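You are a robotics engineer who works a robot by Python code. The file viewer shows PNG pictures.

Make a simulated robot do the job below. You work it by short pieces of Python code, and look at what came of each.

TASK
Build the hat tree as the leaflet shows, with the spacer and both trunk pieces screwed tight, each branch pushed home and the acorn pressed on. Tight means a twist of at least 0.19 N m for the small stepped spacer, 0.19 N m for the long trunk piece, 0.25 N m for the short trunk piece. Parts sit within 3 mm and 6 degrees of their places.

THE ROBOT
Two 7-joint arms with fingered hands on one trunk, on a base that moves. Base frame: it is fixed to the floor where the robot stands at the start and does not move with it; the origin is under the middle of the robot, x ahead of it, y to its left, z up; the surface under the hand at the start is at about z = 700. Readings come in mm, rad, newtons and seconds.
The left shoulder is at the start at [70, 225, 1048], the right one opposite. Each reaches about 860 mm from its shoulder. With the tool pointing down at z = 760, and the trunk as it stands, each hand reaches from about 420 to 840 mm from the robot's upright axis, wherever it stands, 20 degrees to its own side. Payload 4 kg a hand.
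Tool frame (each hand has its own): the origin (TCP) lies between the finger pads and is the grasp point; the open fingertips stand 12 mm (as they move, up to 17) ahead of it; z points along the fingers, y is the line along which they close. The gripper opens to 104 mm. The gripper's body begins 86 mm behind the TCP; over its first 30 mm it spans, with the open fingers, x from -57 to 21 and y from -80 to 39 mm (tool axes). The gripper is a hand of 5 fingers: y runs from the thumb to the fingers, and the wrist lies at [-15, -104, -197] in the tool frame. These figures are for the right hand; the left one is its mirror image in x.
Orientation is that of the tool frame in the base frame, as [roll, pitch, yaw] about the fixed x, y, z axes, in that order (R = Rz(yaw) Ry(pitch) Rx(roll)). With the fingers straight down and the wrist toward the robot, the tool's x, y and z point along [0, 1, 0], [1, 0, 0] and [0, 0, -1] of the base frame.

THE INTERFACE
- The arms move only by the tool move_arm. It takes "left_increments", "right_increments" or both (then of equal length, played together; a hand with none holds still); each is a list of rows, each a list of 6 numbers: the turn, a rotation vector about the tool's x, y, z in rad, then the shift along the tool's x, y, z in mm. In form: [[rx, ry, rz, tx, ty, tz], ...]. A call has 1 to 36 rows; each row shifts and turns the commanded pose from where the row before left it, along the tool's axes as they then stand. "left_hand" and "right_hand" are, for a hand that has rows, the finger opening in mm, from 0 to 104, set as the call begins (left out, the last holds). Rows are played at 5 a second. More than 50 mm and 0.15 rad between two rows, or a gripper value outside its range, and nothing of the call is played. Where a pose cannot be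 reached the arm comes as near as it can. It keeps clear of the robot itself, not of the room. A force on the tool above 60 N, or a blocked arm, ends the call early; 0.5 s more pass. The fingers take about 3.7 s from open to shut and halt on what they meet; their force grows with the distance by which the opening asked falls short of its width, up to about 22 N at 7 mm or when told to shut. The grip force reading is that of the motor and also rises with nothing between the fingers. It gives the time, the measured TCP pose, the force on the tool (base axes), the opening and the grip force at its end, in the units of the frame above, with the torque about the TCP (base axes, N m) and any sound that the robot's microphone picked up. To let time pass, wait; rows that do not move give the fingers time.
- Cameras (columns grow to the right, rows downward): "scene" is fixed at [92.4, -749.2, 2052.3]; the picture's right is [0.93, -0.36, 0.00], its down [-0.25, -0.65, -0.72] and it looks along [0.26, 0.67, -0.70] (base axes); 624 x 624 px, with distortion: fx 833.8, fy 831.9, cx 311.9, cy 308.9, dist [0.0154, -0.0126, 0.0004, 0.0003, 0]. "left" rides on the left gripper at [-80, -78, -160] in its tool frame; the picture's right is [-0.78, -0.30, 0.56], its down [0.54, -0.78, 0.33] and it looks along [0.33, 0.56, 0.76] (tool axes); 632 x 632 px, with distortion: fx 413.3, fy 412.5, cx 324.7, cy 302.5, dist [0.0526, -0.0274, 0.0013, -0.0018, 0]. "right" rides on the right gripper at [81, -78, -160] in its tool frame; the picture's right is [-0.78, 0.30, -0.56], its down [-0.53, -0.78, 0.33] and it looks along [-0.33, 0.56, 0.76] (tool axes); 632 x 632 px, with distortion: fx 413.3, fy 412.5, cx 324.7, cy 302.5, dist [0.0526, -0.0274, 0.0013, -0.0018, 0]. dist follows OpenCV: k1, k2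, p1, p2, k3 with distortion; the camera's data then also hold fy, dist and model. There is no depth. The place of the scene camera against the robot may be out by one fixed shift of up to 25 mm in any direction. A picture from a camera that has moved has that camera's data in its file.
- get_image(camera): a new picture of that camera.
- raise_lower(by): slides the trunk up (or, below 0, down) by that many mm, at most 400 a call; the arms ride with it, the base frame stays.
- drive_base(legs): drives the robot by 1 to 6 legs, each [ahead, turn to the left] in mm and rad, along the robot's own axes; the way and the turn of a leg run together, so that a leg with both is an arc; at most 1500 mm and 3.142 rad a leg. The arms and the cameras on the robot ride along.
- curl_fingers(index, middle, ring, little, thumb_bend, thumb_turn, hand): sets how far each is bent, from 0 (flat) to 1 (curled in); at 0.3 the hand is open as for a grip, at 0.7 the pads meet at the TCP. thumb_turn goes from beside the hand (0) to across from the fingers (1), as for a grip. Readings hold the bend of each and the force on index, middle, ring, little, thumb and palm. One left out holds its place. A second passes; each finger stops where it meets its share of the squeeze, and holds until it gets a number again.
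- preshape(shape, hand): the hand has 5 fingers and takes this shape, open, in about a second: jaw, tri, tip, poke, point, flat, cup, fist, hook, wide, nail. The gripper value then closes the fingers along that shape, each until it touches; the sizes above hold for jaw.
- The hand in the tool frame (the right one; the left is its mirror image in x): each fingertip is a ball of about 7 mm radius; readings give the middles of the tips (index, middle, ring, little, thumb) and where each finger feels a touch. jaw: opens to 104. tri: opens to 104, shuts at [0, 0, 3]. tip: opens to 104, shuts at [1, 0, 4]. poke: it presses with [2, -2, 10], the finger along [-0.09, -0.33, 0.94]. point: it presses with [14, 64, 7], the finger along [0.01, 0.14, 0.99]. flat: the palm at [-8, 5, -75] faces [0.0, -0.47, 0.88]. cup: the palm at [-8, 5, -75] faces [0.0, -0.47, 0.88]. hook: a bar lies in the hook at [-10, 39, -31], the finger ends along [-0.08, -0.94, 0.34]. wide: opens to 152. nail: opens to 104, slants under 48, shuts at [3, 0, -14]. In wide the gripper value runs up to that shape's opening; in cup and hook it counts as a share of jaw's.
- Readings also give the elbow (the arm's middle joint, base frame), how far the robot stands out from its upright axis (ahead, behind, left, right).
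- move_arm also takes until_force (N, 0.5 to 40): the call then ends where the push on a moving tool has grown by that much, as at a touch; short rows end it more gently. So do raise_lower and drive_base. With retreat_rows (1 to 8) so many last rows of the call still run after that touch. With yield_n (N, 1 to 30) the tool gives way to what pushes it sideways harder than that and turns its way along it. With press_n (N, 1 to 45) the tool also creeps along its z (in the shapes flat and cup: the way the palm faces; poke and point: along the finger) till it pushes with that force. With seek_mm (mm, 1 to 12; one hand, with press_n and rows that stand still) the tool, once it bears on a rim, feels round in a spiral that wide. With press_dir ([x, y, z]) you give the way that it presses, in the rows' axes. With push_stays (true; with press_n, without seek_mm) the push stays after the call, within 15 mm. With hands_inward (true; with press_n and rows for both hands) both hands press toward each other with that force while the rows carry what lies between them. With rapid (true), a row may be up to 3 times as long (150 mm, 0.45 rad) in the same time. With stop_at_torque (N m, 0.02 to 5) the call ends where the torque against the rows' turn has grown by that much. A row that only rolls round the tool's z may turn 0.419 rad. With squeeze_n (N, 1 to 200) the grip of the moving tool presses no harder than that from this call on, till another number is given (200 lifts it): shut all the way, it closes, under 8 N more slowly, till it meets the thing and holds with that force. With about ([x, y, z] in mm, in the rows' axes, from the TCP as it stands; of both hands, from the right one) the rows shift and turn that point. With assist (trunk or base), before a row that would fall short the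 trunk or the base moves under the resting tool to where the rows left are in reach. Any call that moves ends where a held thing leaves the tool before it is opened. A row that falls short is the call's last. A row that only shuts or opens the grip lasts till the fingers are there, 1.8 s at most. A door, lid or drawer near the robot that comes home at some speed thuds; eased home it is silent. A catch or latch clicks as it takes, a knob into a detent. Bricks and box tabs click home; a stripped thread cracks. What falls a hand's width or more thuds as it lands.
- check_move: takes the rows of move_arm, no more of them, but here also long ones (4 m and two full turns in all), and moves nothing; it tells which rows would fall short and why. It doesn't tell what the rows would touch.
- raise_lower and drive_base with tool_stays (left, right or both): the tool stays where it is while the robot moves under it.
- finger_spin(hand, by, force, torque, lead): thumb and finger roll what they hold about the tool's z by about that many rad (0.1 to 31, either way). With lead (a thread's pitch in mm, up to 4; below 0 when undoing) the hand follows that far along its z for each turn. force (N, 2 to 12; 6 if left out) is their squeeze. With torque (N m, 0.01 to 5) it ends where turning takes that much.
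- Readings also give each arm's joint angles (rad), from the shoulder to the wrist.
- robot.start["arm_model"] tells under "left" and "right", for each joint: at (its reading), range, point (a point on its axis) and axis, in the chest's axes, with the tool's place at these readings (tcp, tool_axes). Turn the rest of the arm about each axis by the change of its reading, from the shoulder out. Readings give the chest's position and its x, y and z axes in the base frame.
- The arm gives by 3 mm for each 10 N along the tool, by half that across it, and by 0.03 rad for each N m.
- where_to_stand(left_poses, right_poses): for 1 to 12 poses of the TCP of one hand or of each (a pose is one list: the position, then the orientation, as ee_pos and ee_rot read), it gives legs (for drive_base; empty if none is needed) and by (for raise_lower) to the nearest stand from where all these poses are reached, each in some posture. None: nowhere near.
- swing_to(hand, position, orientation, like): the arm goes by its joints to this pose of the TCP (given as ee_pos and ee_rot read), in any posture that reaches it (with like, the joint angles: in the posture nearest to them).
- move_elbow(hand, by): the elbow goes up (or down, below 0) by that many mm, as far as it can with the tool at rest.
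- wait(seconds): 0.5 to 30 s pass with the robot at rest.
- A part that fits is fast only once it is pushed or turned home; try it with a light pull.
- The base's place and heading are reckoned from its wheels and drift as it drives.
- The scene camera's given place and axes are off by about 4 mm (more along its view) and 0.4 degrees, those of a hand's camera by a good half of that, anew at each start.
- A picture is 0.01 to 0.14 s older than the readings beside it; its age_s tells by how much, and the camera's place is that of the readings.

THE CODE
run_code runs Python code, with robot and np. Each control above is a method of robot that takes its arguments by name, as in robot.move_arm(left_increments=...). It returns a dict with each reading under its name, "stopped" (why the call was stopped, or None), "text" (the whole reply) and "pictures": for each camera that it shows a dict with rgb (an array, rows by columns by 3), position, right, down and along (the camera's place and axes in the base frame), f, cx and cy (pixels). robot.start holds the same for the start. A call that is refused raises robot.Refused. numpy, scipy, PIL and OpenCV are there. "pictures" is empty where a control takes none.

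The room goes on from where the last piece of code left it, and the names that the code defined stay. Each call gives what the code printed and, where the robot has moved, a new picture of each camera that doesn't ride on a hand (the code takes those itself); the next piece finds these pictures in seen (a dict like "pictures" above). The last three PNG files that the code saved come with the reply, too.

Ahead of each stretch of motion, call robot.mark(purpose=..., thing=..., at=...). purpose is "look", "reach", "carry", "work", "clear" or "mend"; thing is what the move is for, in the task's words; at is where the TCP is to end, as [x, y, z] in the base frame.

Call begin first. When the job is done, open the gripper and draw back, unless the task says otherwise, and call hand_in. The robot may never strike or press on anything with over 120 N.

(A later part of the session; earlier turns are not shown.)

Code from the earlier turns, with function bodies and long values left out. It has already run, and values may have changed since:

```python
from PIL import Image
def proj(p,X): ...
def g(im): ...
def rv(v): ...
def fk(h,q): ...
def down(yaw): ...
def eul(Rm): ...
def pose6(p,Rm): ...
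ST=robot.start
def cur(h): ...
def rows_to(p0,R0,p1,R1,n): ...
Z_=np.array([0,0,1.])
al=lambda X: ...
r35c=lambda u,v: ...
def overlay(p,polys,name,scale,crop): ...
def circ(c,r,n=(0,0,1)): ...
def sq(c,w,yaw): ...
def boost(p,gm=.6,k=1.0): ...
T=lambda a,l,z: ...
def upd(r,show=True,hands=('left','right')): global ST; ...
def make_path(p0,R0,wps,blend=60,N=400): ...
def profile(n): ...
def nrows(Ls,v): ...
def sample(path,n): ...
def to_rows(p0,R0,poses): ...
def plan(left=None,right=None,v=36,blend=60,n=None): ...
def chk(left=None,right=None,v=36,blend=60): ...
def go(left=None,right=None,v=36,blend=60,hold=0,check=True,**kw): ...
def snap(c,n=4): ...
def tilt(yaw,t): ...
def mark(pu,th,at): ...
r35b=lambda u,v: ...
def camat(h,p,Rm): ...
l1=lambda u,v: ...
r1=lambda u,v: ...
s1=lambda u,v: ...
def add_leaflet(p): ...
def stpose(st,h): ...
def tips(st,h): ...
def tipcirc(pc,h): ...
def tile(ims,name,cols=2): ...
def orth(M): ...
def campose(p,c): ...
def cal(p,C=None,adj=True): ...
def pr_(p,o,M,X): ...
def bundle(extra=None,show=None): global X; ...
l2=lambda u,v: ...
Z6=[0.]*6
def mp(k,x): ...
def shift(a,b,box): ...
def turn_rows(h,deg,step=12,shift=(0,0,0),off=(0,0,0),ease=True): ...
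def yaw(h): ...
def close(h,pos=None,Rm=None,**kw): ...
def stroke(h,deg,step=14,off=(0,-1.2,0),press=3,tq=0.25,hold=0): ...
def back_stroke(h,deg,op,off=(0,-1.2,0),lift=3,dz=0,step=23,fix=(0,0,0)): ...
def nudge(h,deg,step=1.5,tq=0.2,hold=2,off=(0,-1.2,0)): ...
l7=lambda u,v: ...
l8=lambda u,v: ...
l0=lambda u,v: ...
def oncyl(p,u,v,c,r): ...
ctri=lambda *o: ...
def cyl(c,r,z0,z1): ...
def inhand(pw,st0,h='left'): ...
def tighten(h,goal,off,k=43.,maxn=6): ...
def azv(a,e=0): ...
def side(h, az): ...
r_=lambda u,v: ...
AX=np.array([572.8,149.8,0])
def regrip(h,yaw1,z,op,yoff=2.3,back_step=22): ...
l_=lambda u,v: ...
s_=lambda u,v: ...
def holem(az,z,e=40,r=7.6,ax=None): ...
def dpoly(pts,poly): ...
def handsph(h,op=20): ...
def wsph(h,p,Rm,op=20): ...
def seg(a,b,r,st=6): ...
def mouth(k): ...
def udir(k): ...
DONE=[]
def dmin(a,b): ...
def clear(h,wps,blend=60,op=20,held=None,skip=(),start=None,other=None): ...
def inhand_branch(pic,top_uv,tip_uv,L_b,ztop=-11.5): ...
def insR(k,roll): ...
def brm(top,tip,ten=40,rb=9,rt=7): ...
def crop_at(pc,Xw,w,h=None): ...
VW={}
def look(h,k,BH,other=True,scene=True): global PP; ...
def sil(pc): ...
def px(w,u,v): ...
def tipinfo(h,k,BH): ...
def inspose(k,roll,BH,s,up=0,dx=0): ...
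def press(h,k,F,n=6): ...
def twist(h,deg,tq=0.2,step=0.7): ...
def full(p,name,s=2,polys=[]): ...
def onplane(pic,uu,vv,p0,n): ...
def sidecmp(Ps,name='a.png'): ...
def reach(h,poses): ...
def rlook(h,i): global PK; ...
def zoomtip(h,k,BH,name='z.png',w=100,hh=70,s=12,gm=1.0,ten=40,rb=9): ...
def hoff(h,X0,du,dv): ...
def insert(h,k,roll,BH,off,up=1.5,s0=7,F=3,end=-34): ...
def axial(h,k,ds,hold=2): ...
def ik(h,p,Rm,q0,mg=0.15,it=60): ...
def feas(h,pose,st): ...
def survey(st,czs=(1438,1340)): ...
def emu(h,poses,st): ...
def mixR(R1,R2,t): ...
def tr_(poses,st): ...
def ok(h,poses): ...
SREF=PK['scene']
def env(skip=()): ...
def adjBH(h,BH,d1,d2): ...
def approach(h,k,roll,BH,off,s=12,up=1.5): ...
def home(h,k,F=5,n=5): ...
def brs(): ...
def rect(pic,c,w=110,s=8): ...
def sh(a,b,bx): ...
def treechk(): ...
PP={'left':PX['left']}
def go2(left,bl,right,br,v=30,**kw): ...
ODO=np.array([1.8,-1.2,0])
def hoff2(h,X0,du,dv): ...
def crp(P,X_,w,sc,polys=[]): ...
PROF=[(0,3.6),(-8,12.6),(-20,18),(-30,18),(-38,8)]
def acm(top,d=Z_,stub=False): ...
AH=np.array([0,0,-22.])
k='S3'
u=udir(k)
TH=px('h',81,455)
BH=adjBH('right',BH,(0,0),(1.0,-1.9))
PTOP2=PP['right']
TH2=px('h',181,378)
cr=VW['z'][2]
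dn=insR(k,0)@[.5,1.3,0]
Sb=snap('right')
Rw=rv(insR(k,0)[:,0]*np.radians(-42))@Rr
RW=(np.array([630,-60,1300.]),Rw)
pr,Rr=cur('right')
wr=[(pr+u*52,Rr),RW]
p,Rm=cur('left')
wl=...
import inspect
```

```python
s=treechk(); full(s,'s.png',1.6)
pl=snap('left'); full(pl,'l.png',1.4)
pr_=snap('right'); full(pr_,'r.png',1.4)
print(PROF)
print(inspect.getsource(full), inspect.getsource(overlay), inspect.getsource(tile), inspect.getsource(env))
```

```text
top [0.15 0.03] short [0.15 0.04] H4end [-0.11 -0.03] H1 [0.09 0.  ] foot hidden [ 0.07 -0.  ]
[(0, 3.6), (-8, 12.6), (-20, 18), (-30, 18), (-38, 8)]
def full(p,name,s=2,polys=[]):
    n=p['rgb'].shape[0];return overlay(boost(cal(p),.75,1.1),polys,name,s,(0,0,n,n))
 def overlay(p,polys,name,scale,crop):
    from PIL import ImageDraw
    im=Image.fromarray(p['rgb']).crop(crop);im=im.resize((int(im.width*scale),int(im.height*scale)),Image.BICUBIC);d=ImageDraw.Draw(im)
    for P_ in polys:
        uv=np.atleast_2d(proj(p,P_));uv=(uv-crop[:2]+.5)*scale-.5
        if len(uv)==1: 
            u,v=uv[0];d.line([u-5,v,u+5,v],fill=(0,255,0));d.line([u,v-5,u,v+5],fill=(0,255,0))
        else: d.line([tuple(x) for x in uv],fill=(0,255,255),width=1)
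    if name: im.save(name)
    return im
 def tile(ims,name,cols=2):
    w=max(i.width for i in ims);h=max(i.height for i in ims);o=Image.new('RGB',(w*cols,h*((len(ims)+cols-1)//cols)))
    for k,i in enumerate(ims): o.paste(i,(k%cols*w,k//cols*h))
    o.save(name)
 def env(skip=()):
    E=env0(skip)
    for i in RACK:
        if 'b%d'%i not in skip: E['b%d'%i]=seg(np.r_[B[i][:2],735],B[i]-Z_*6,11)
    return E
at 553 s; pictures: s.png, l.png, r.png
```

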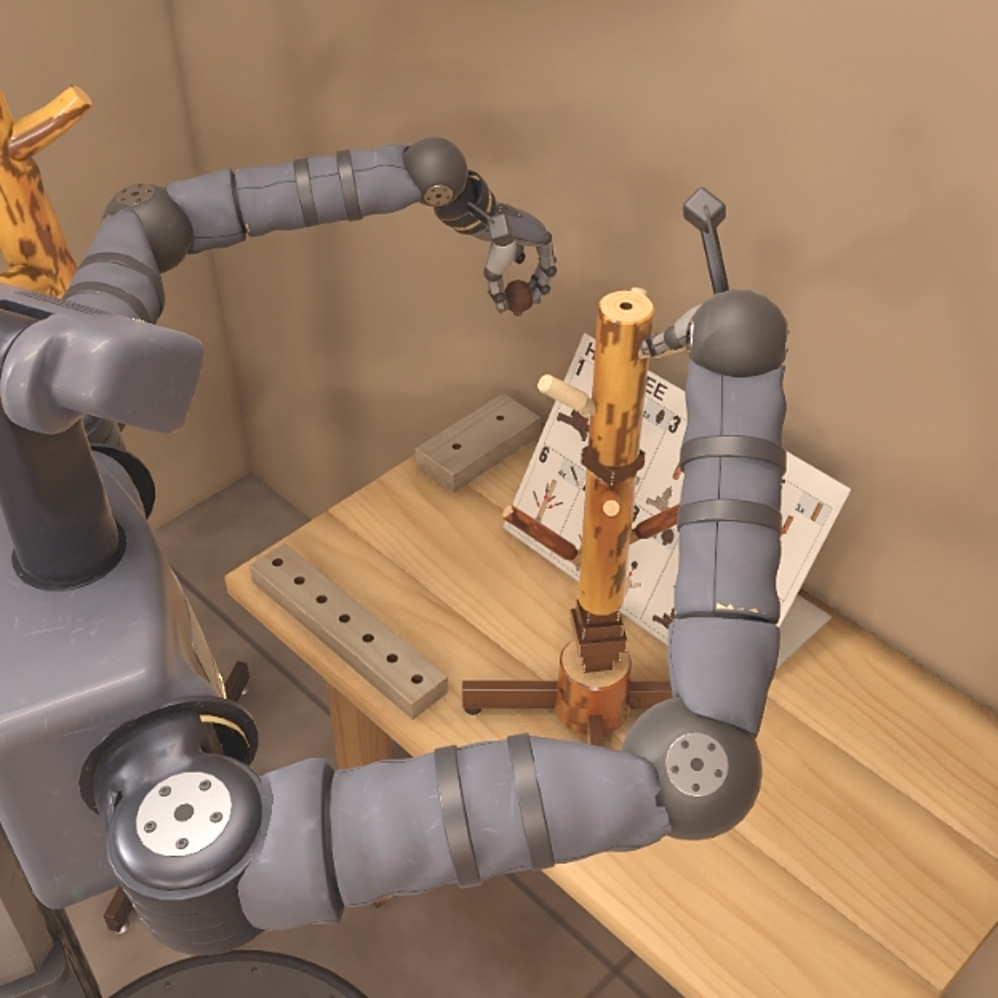

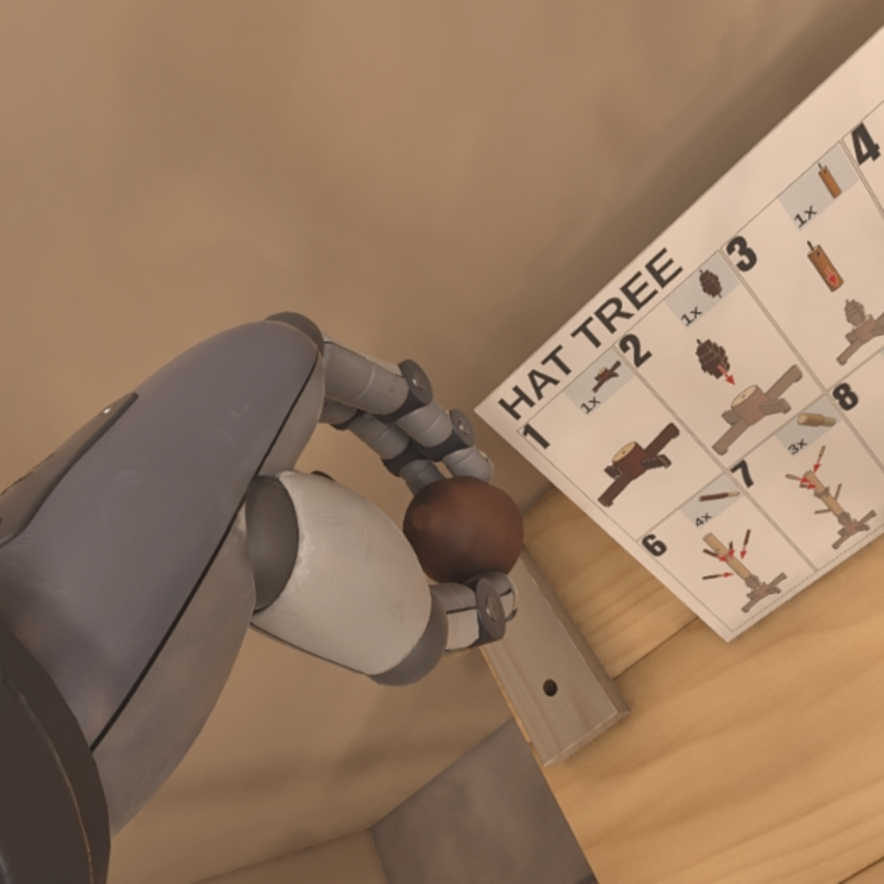

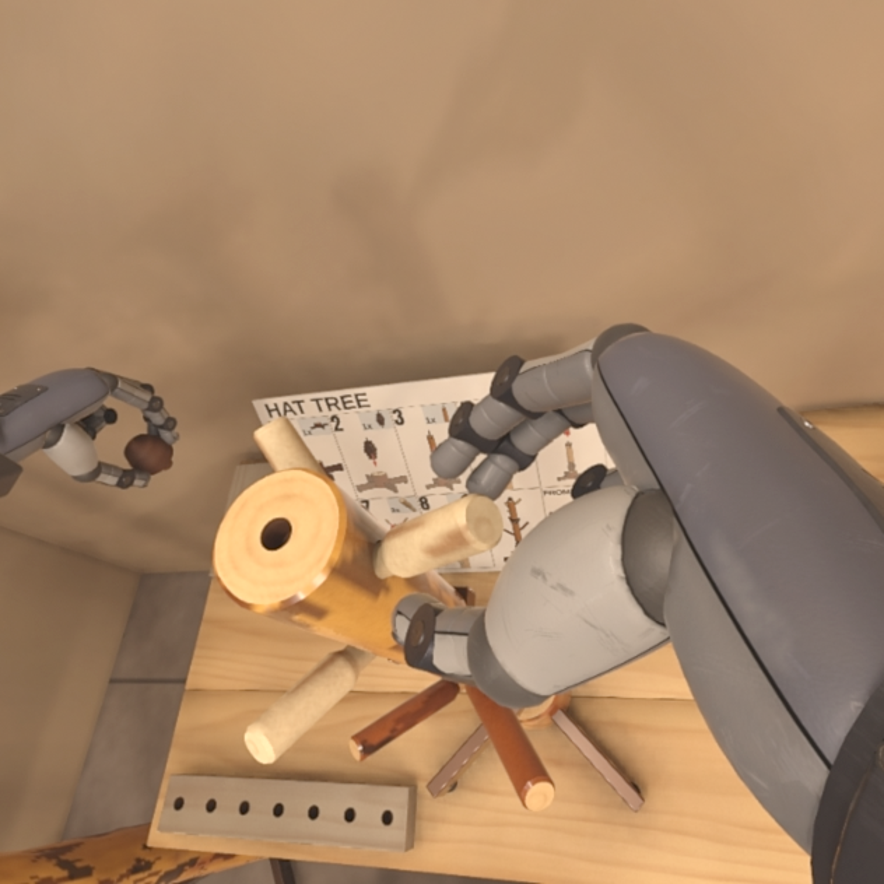

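```python
p,Rm=cur('left');Rt=down(-28)
A3=np.r_[AX[:2],0]
wl=[(np.array([590,330,1340.]),mixR(Rm,Rt,.7)),(A3+Z_*1380+[0,20,0],Rt),(A3+Z_*1352,Rt)]
clear('left',wl,[70,14],op=36,other=RW)
clear('left',[(A3+Z_*1326,Rt)],20,op=60,start=wl[-1],other=RW)
clear('right',wr,22,op=40)
pl_=make_path(*cur('left'),wl,[70,14]);prr=make_path(*cur('right'),wr,22)
print([round(dmin(wsph('left',*a,36),wsph('right',*b,40))) for a,b in zip(sample(pl_,20),sample(prr,20))])
print(np.array([a[0] for a in sample(pl_,24)]))
chk(left=wl+[(A3+Z_*1320,Rt)],v=30,blend=[70,14,5])
```

```text
clearance {'trunk': 26, 'rim': 32, 'S2': 69, 'S3': 40}
clearance {'trunk': 13, 'rim': 13, 'S2': 65, 'S3': 18}
clearance {'trunk': 32, 'rim': 30, 'S3': 11}
[256, 257, 259, 261, 263, 265, 269, 276, 285, 295, 286, 274, 259, 243, 226, 211, 196, 186, 178, 175]
[[ 606.659  478.36  1096.098]
 [ 605.976  472.279 1106.094]
 [ 604.952  463.159 1121.089]
 [ 603.586  450.998 1141.081]
 [ 602.221  438.837 1161.073]
 [ 600.855  426.676 1181.066]
 [ 599.49   414.515 1201.058]
 [ 598.124  402.354 1221.051]
 [ 596.759  390.193 1241.043]
 [ 595.393  378.032 1261.035]
 [ 594.028  365.87  1281.025]
 [ 592.567  352.769 1299.729]
 [ 590.928  337.917 1316.031]
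 [ 589.111  321.315 1329.931]
 [ 587.116  302.961 1341.43 ]
 [ 584.943  282.856 1350.527]
 [ 582.592  261.004 1357.228]
 [ 580.164  238.384 1362.875]
 [ 577.735  215.764 1368.523]
 [ 575.306  193.145 1374.171]
 [ 573.203  171.73  1376.506]
 [ 572.8    160.018 1366.306]
 [ 572.8    153.206 1356.769]
 [ 572.8    149.8   1352.   ]]
21 rows: every row is in reach
at 553 s; pictures: scene
```

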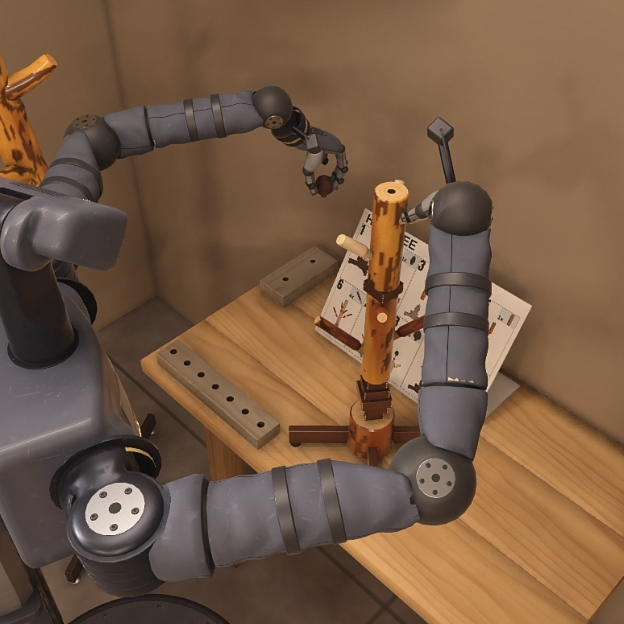

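```python
mark('carry','acorn',A3+Z_*1326)
r=go2(wl,[70,14],wr,22,v=28)
s=treechk();pl=snap('left');pr_=snap('right')
p,Rm=cur('left');top=p+Rm@AH
pol=acm(top,-Rm[:,2],True)+[circ(A3+Z_*1310.5,26,Z_),circ(A3+Z_*1310.5,5.5,Z_)]
X=A3+Z_*1335
tile([crp(s,X,45,8),crp(s,X,45,8,pol)],'s.png')
tile([crp(pr_,X,65,5.5),crp(pr_,X,65,5.5,pol)],'r.png')
full(pl,'l.png',1.6,pol)
```

```text
21 every row is in reach
t 558.6 stopped: None {'left_touch': [[-6.6, 14.9, 3.4], [6.4, 15.8, 4.2], None, None, [-0.6, -17.3, 2.6]], "left joints allow a turn about the tool's z of": [1.222, -2.094], "right joints allow a turn about the tool's z of": [1.396, -0.698]}
  left [ 570.7  150.5 1352.1] z [-0.     0.001 -1.   ] yaw -27.9 F [0.2, 0.0, -0.6] T [0.0, -0.01, 0.02] op 26.6 ff [6.9, 5.6, 0.1, 0.0, 11.9, 0.1]
  right [ 631.8  -60.2 1300.2] z [-0.333  0.943  0.02 ] yaw 19.7 F [0.4, 0.1, 0.3] T [-0.01, 0.0, -0.02] op 40.4 ff [0.0, 0.0, 0.0, 0.1, 0.1, 0.0]
top hidden short [0.16 0.04] H4end [-0.1 -0. ] H1 [0.09 0.01] foot [0.21 0.06] [ 0.04 -0.  ]
scene (369, 154, 414, 199) 8
scene (369, 154, 414, 199) 8
right (117, 373, 182, 438) 5.5
right (117, 373, 182, 438) 5.5
at 559 s; pictures: scene, s.png, r.png, l.png
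```

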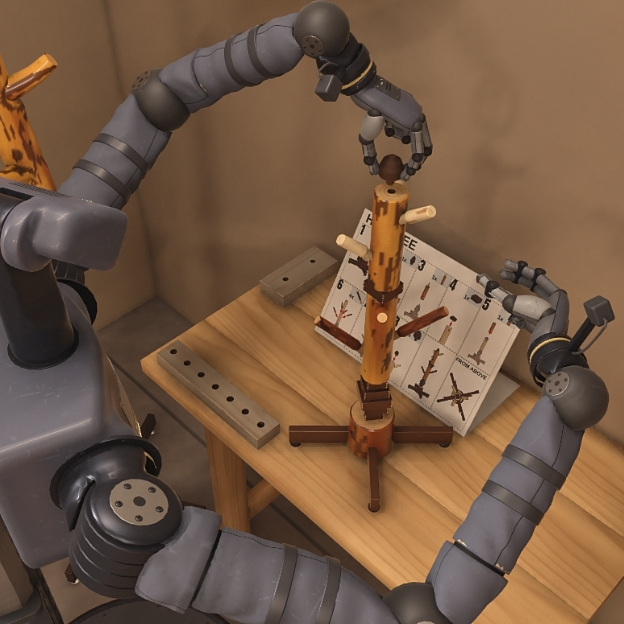

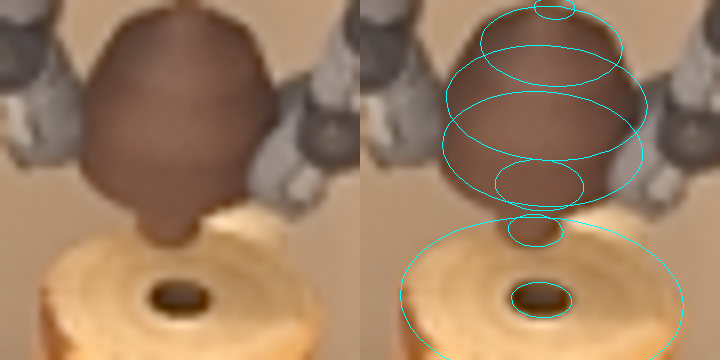

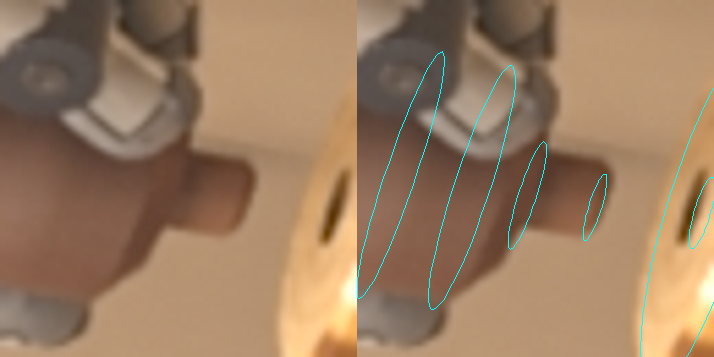

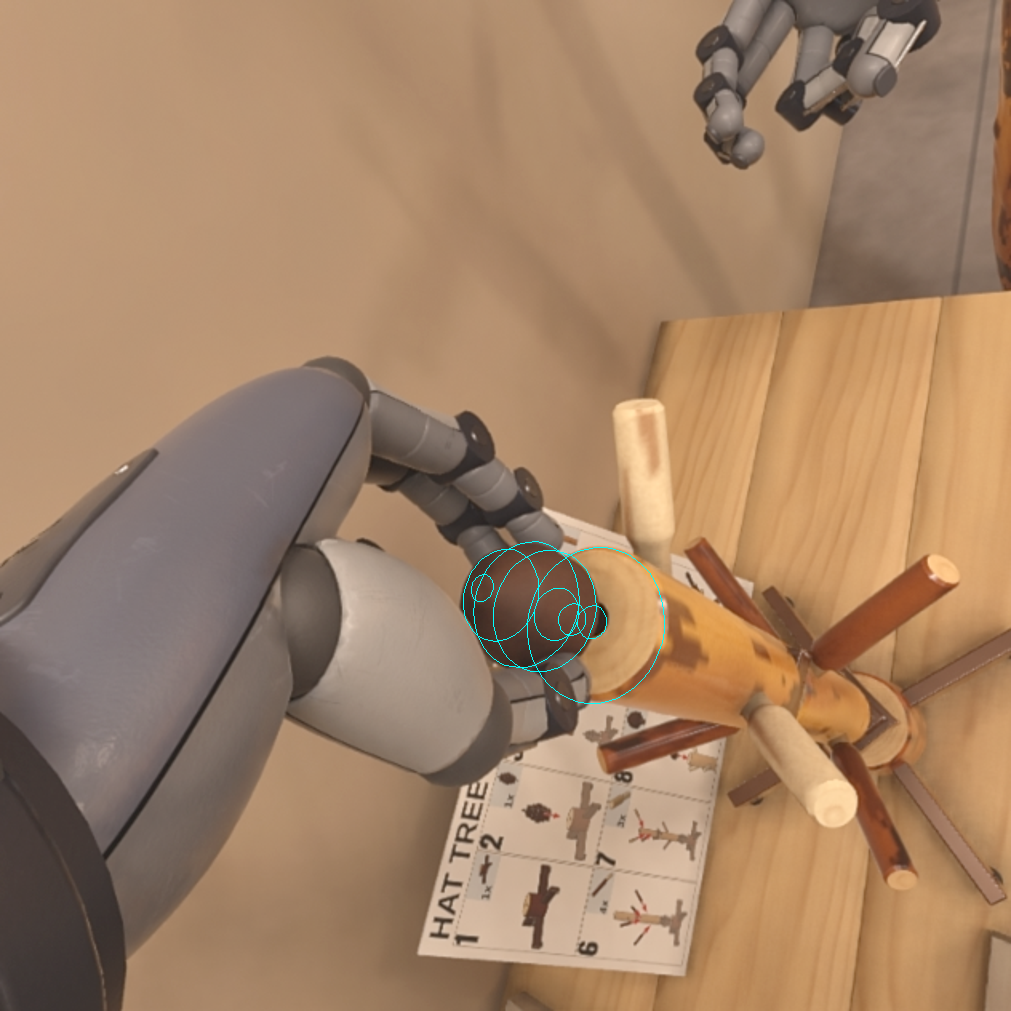

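```python
import cv2
def rect(P,X_,half=32,n=640,polys=[]):
    # virtual upright camera looking at X_
    pc=boost(cal(P),.7,1.2);C=np.array(pc['position']);d=X_-C;d/=np.linalg.norm(d);e1=np.cross(d,Z_);e1/=np.linalg.norm(e1);e2=np.cross(d,e1)
    g=(np.arange(n)-n/2)*2*half/n;G=X_+g[None,:,None]*e1+g[:,None,None]*e2
    uv=proj(pc,G.reshape(-1,3)).reshape(n,n,2).astype(np.float32)
    im=Image.fromarray(cv2.remap(pc['rgb'],uv[...,0],uv[...,1],cv2.INTER_CUBIC))
    from PIL import ImageDraw
    dr=ImageDraw.Draw(im)
    for k in range(0,n,50):
        dr.line([k,0,k,6],fill=(0,255,0));dr.line([0,k,6,k],fill=(0,255,0))
    D=np.linalg.norm(X_-C)
    for Q in polys:
        Q=np.atleast_2d(Q)-C;q=np.c_[Q@e1,Q@e2]/(Q@d)[:,None]*D*n/2/half+n/2
        dr.line([tuple(x) for x in q],fill=(0,255,255))
    print(P['cam'],'e1',e1,'e2',e2,'px/mm',n/2/half)
    return im
s=snap('scene',8);pr_=snap('right',8);pl=snap('left',6)
X=A3+Z_*1338
ax=[np.array([A3+Z_*1290,A3+Z_*1390])]
for P,nm in((s,'s.png'),(pr_,'r.png'),(pl,'l.png')):
    tile([rect(P,X,45,720),rect(P,X,45,720,pol+ax)],nm)
```

```text
scene e1 [ 0.88  -0.475  0.   ] e2 [-0.271 -0.502 -0.821] px/mm 8.0
scene e1 [ 0.88  -0.475  0.   ] e2 [-0.271 -0.502 -0.821] px/mm 8.0
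right e1 [ 0.987  0.161 -0.   ] e2 [ 0.025 -0.152 -0.988] px/mm 8.0
right e1 [ 0.987  0.161 -0.   ] e2 [ 0.025 -0.152 -0.988] px/mm 8.0
left e1 [ 0.298 -0.955  0.   ] e2 [-0.798 -0.249 -0.55 ] px/mm 8.0
left e1 [ 0.298 -0.955  0.   ] e2 [-0.798 -0.249 -0.55 ] px/mm 8.0
at 559 s; pictures: s.png, r.png, l.png
```

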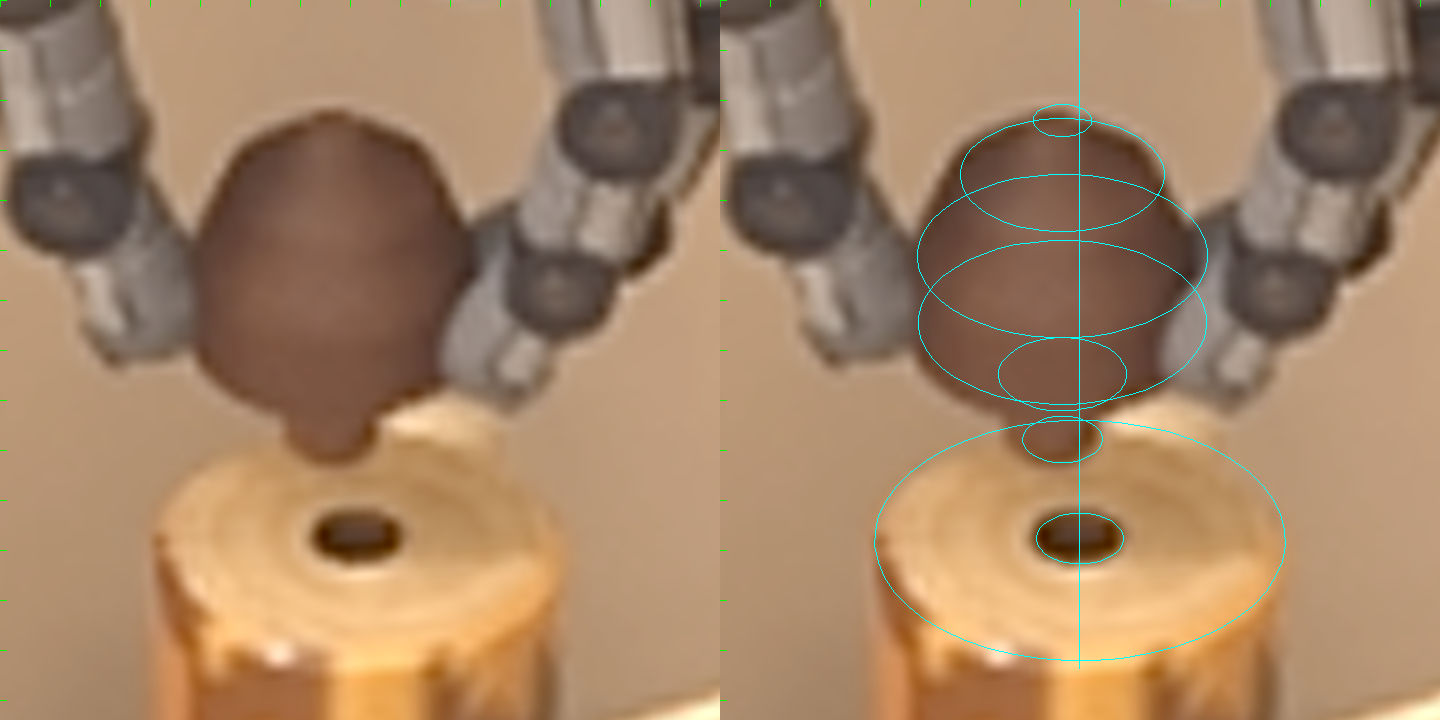

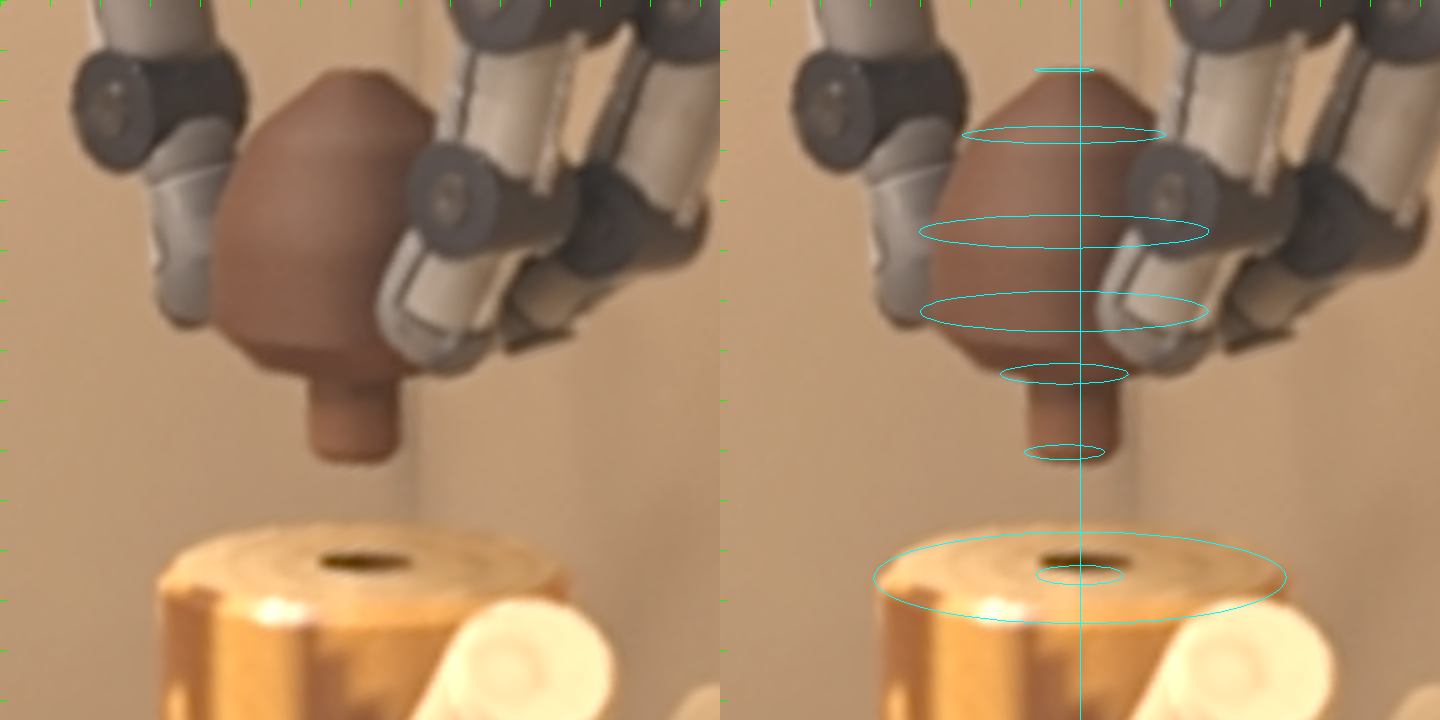

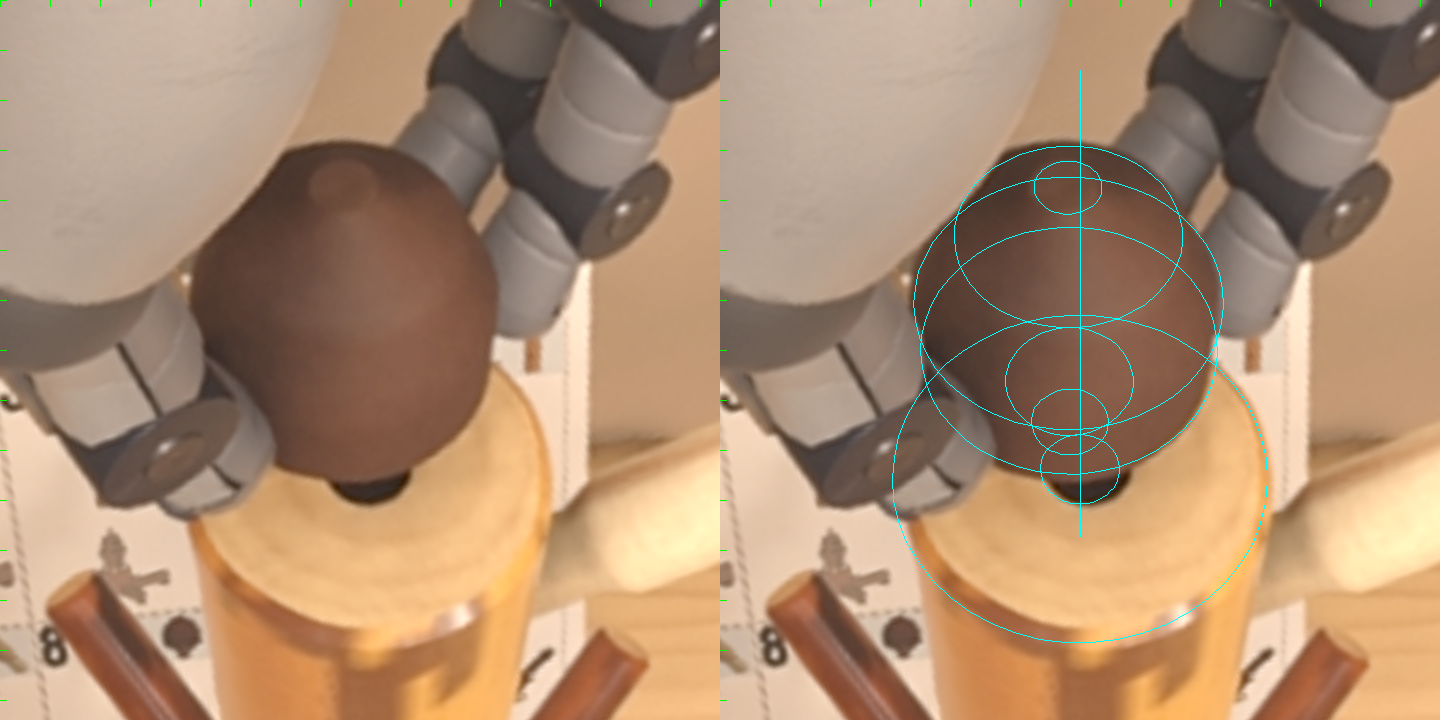

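```python
p,Rm=cur('left');TG=p+[1.9,-2.8,0]
rows=to_rows(p,Rm,[(p+[1.2,-1.8,-5],Rt),(TG-Z_*10.5,Rt)])
r=upd(robot.move_arm(left_increments=rows),hands=['left'])
def views(z=1326,half=32):
    global s,pr_,pl
    s=snap('scene',6);pr_=snap('right',6);pl=snap('left',4);X=A3+Z_*z
    tile([rect(s,X,half,512),rect(pr_,X,half,512),rect(pl,X,half,512)],'v.png',3)
views()
```

```text
t 559.4 stopped: None {'left_touch': [[-6.3, 15.6, 4.1], [6.0, 15.7, 3.9], None, None, [-0.5, -17.9, 3.1]], "left joints allow a turn about the tool's z of": [1.396, -2.094]}
  left [ 572.9  146.5 1340.9] z [ 0.001  0.001 -1.   ] yaw -28.5 F [-0.6, -0.2, 0.3] T [0.0, 0.02, 0.01] op 26.6 ff [6.9, 5.6, 0.0, 0.0, 11.9, 0.0]
scene e1 [ 0.88  -0.475  0.   ] e2 [-0.274 -0.508 -0.817] px/mm 8.0
right e1 [ 0.987  0.161 -0.   ] e2 [ 0.03  -0.181 -0.983] px/mm 8.0
left e1 [ 0.326 -0.946  0.   ] e2 [-0.792 -0.273 -0.546] px/mm 8.0
at 559 s; pictures: scene, v.png
```

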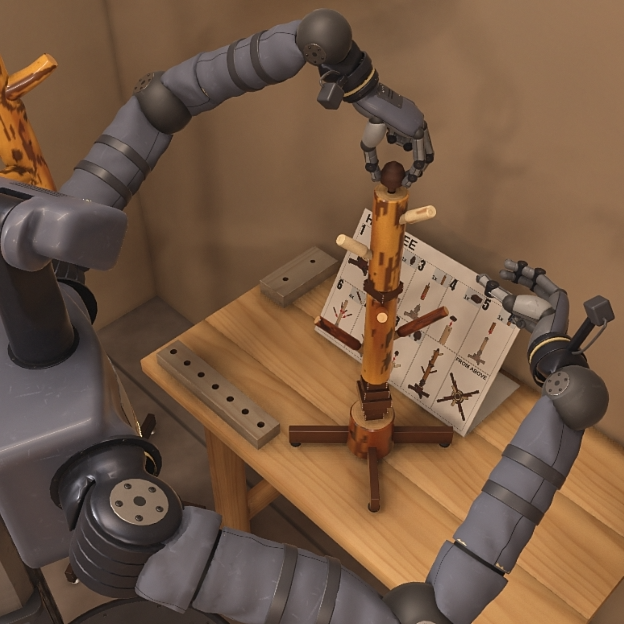

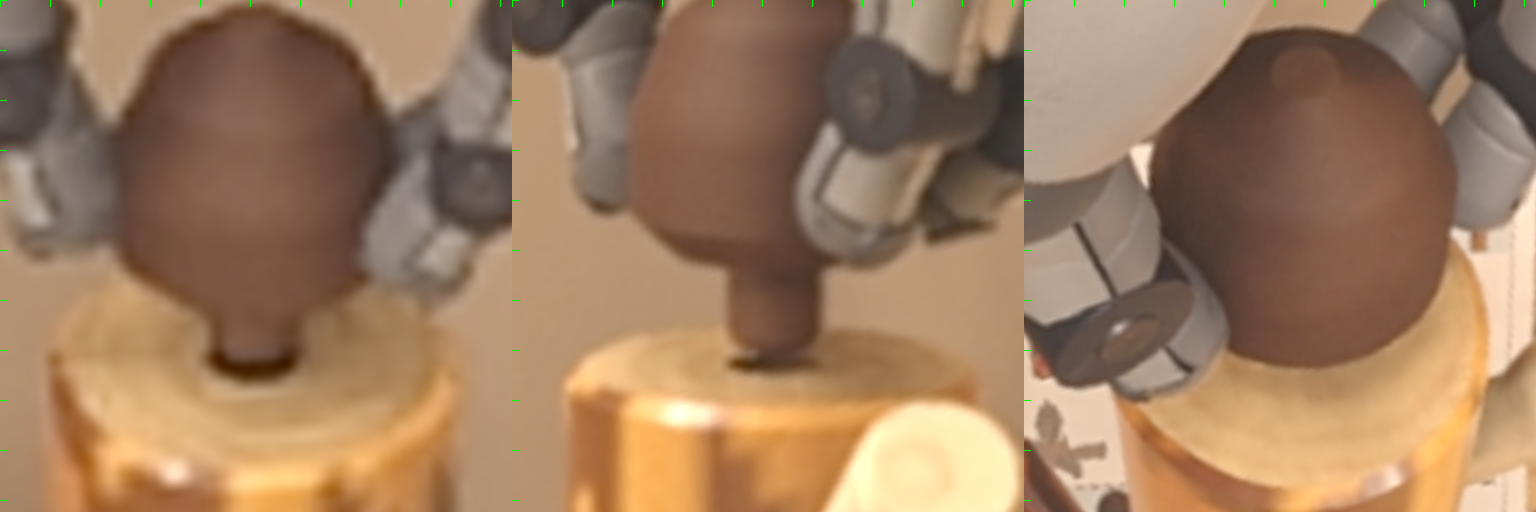

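```python
p,Rm=cur('left');mark('work','acorn',[572.7,147.2,1328])
poses=[(p+np.array([-.2,.6,0])*min(1,k/2)-Z_*1.5*k,Rm) for k in range(1,14)]
r=upd(robot.move_arm(left_increments=to_rows(p,Rm,poses),left_hand=0,squeeze_n=20,until_force=12),hands=['left'])
print(r['text'][:900])
views();_=treechk()
```

```text
t 562.4 stopped: None {'left_touch': [[-6.7, 14.8, 3.5], [7.6, 15.8, 5.0], None, None, [0.5, -18.0, 3.3]], "left joints allow a turn about the tool's z of": [1.396, -2.094], 'heard': 'snap'}
  left [ 571.2  148.  1325.5] z [ 0.006 -0.003 -1.   ] yaw -28.3 F [0.4, -1.4, 7.9] T [-0.03, 0.0, -0.03] op 25.2 ff [11.6, 10.9, 0.0, 0.0, 20.7, 0.0]
time: 562.4
left_ee_pos: [571.2, 148.0, 1325.5]
left_ee_rot: [3.135, 0.0, 1.076]
left_wrist_force: [0.4, -1.4, 7.9]
left_wrist_torque: [-0.03, 0.0, -0.03]
left_opening: 25.2
left_grip_force: 20.2
left_shape: tri
left_bend: [0.61, 0.6, 1.0, 1.0, 0.58, 1.0]
left_finger forces: [11.6, 10.9, 0.0, 0.0, 20.7, 0.0]
left_fingertips: [[-9.2, 18.5, 3.3], [8.9, 20.2, 4.6], [25.6, -3.3, -65.4], [37.0, -6.2, -70.2], [0.1, -22.9, 3.4]]
left_touch: [[-6.7, 14.8, 3.5], [7.6, 15.8, 5.0], -, -, [0.5, -18.0, 3.3]]
left_joint angles: [2.002, 0.593, -1.347, 1.421, 1.658, -1.456, 0.347]
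left_elbow: [305.8, 408.6, 1367.3]
right_ee_pos: [629.3, -60.2, 1300.4]
right_ee_rot: [-1.496, -1.307, 0.266]
right_wrist_force: [-0.9, 0.2, 0.5]
right_wrist_torque: [0.02, -0.02, 0.03]
right_opening: 40.4
right_grip_force: 0.1
right_shape: tri
right_bend: [0.55, 0.55, 0.95, 0.96, 0.55, 1.0]
right_finger forces: [0.0, 0.0, 0.0
scene e1 [ 0.88  -0.475  0.   ] e2 [-0.274 -0.508 -0.817] px/mm 8.0
right e1 [ 0.988  0.153 -0.   ] e2 [ 0.028 -0.182 -0.983] px/mm 8.0
left e1 [ 0.305 -0.953  0.   ] e2 [-0.771 -0.246 -0.588] px/mm 8.0
top hidden short [ 0.   -0.02] H4end [-0.23 -0.11] H1 [0.03 0.04] foot [0.18 0.03] [ 0.06 -0.02]
at 562 s; pictures: scene, v.png
```

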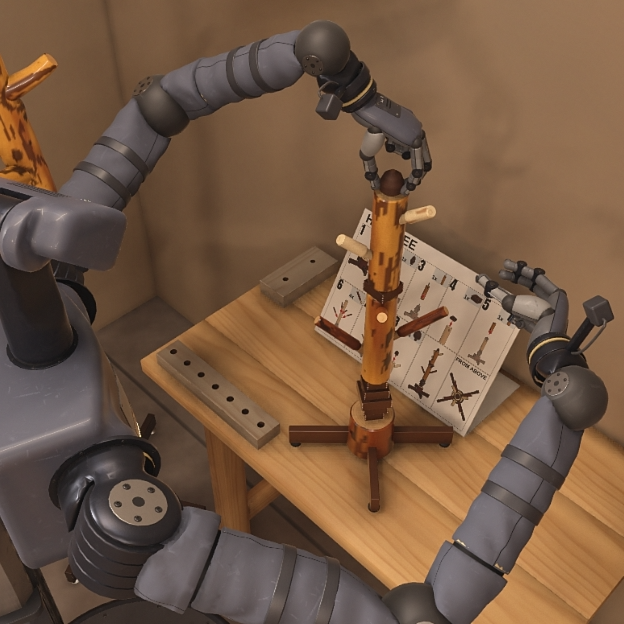

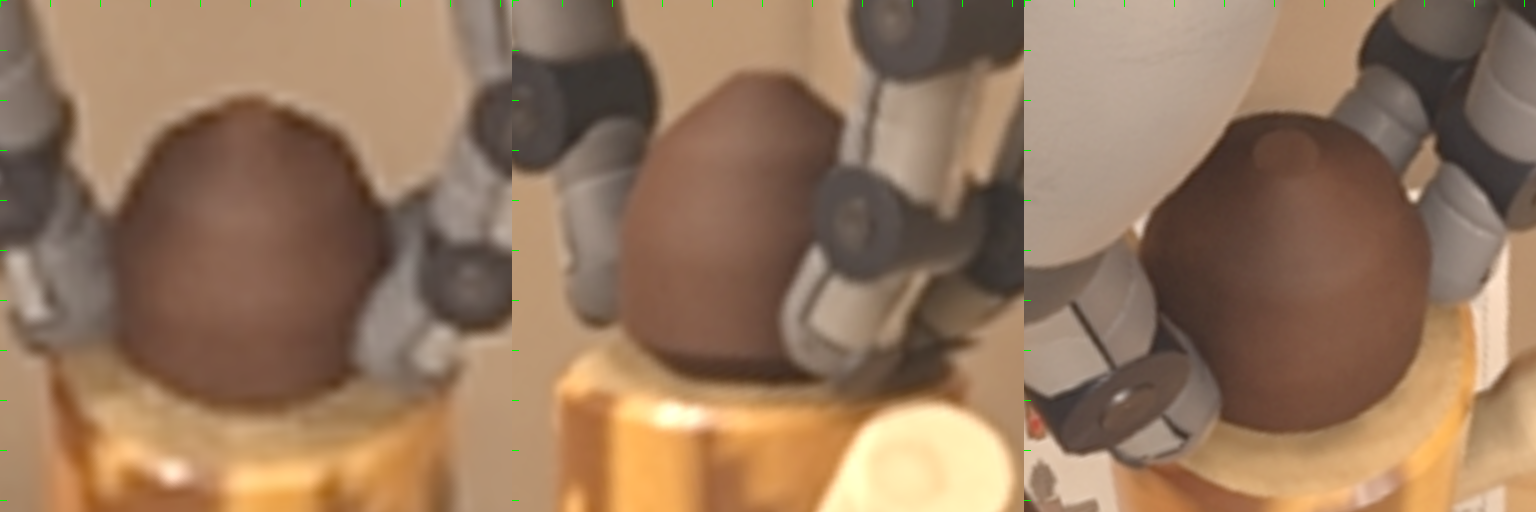

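```python
p,Rm=cur('left');mark('work','acorn',p+Z_*3)
rows=to_rows(p,Rm,[(p+Z_*1.0*k+np.array([0,-.1,0])*k,Rm) for k in range(1,7)])
r=upd(robot.move_arm(left_increments=rows+[Z6,Z6],until_force=10.5),hands=['left'])
views();_=treechk()
```

```text
t 564.1 stopped: None {'left_mean force': [-1.34, 0.55, -1.68], 'left_touch': [[-7.0, 15.0, 4.0], [6.3, 16.8, 3.8], None, None, [0.7, -18.1, 3.0]], 'right_mean force': [0.08, 0.25, -0.22], "left joints allow a turn about the tool's z of": [1.396, -2.094]}
  left [ 574.8  147.1 1327. ] z [ 0.001 -0.001 -1.   ] yaw -28.4 F [-1.3, 1.1, -1.2] T [-0.03, 0.0, 0.03] op 24.7 ff [10.4, 9.5, 0.1, 0.1, 20.8, 0.0]
scene e1 [ 0.88  -0.475  0.   ] e2 [-0.274 -0.508 -0.817] px/mm 8.0
right e1 [ 0.988  0.156 -0.   ] e2 [ 0.029 -0.183 -0.983] px/mm 8.0
left e1 [ 0.325 -0.946  0.   ] e2 [-0.777 -0.267 -0.571] px/mm 8.0
top hidden short [0.47 0.13] H4end [ 0.15 -0.04] H1 [ 0.15 -0.04] foot [0.2  0.02] [ 0.08 -0.02]
at 564 s; pictures: scene, v.png
```

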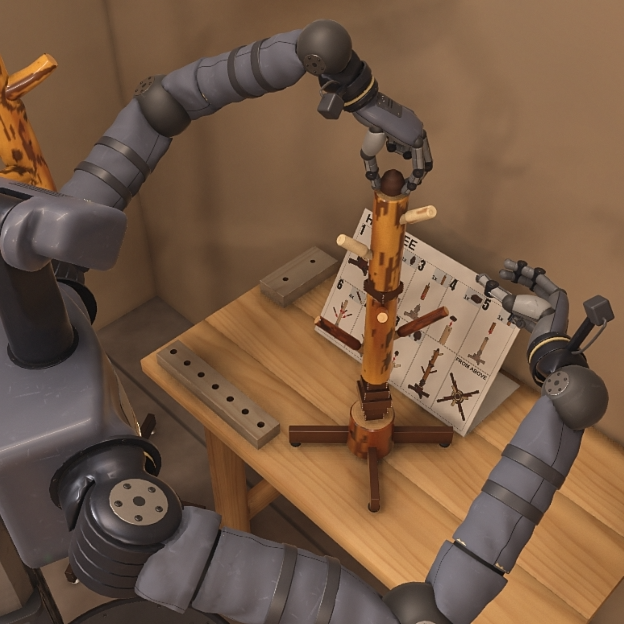

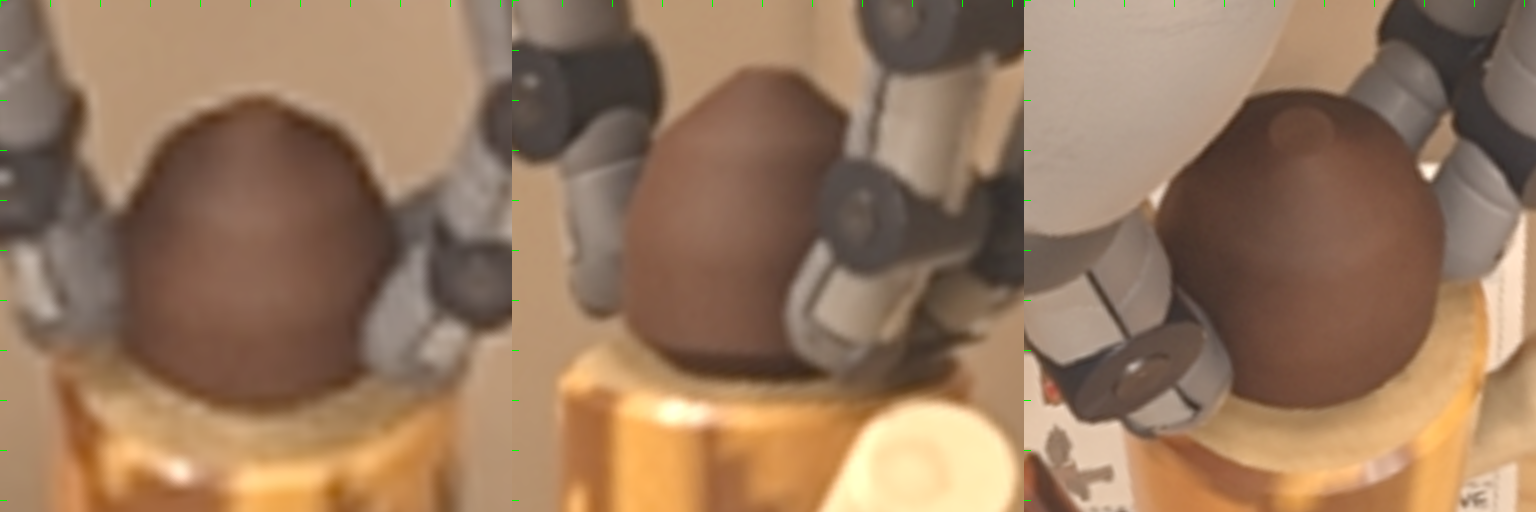

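```python
p,Rm=cur('left');LE=np.array([530,320,1375.])
wl2=[(np.r_[573.5,147.5,1392.],Rm),(LE,down(-30))]
clear('left',wl2,24,op=54)
assert chk(left=wl2,v=26,blend=24)
print(np.array([a[0] for a in sample(make_path(p,Rm,wl2,24),14)]))
mark('clear','acorn',LE)
r=upd(robot.move_arm(left_increments=[Z6],left_hand=56),hands=['left'])
views()
if ST['left_opening']>48 and max(ST['left_finger forces'])<1:
    r=go(left=wl2,v=26,blend=24,check=False)
    s=treechk()
    pl=snap('left');full(pl,'l.png',1.6)
    full(s,'s.png',1.8)
```

```text
clearance {'trunk': 10, 'rim': 10, 'S2': 67, 'S3': 18}
13 rows: every row is in reach
[[ 574.689  147.134 1332.538]
 [ 574.468  147.202 1343.614]
 [ 574.135  147.304 1360.228]
 [ 573.211  149.507 1380.021]
 [ 570.143  160.912 1389.308]
 [ 565.056  180.986 1388.7  ]
 [ 559.663  202.373 1386.592]
 [ 554.269  223.759 1384.485]
 [ 548.876  245.146 1382.377]
 [ 543.483  266.533 1380.269]
 [ 538.09   287.92  1378.162]
 [ 534.045  303.96  1376.581]
 [ 531.348  314.653 1375.527]
 [ 530.     320.    1375.   ]]
t 565.8 stopped: None {'left_mean force': [-0.25, 0.07, -0.36], 'right_mean force': [-0.08, -0.18, -0.04], "left joints allow a turn about the tool's z of": [1.396, -2.094]}
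  left [ 574.7  146.2 1327.9] z [ 0.001 -0.001 -1.   ] yaw -28.4 F [0.3, 0.3, 0.2] T [-0.03, 0.01, -0.04] op 56.2 ff [0.1, 0.1, 0.0, 0.0, 0.0, 0.0]
scene e1 [ 0.88  -0.475  0.   ] e2 [-0.274 -0.508 -0.817] px/mm 8.0
right e1 [ 0.988  0.157 -0.   ] e2 [ 0.029 -0.182 -0.983] px/mm 8.0
left e1 [ 0.332 -0.943  0.   ] e2 [-0.775 -0.273 -0.57 ] px/mm 8.0
t 568.9 stopped: None {"left joints allow a turn about the tool's z of": [1.047, -2.269]}
  left [ 529.4  319.1 1374.9] z [-0.005 -0.002 -1.   ] yaw -29.9 F [0.0, 0.2, 0.9] T [0.0, 0.0, -0.02] op 56.3 ff [0.0, 0.0, 0.0, 0.0, 0.1, 0.0]
top hidden short [0.15 0.04] H4end [-0.11  0.  ] H1 [0.1  0.03] foot [0.24 0.03] [0.07 0.  ]
at 569 s; pictures: scene, v.png, l.png, s.png
```

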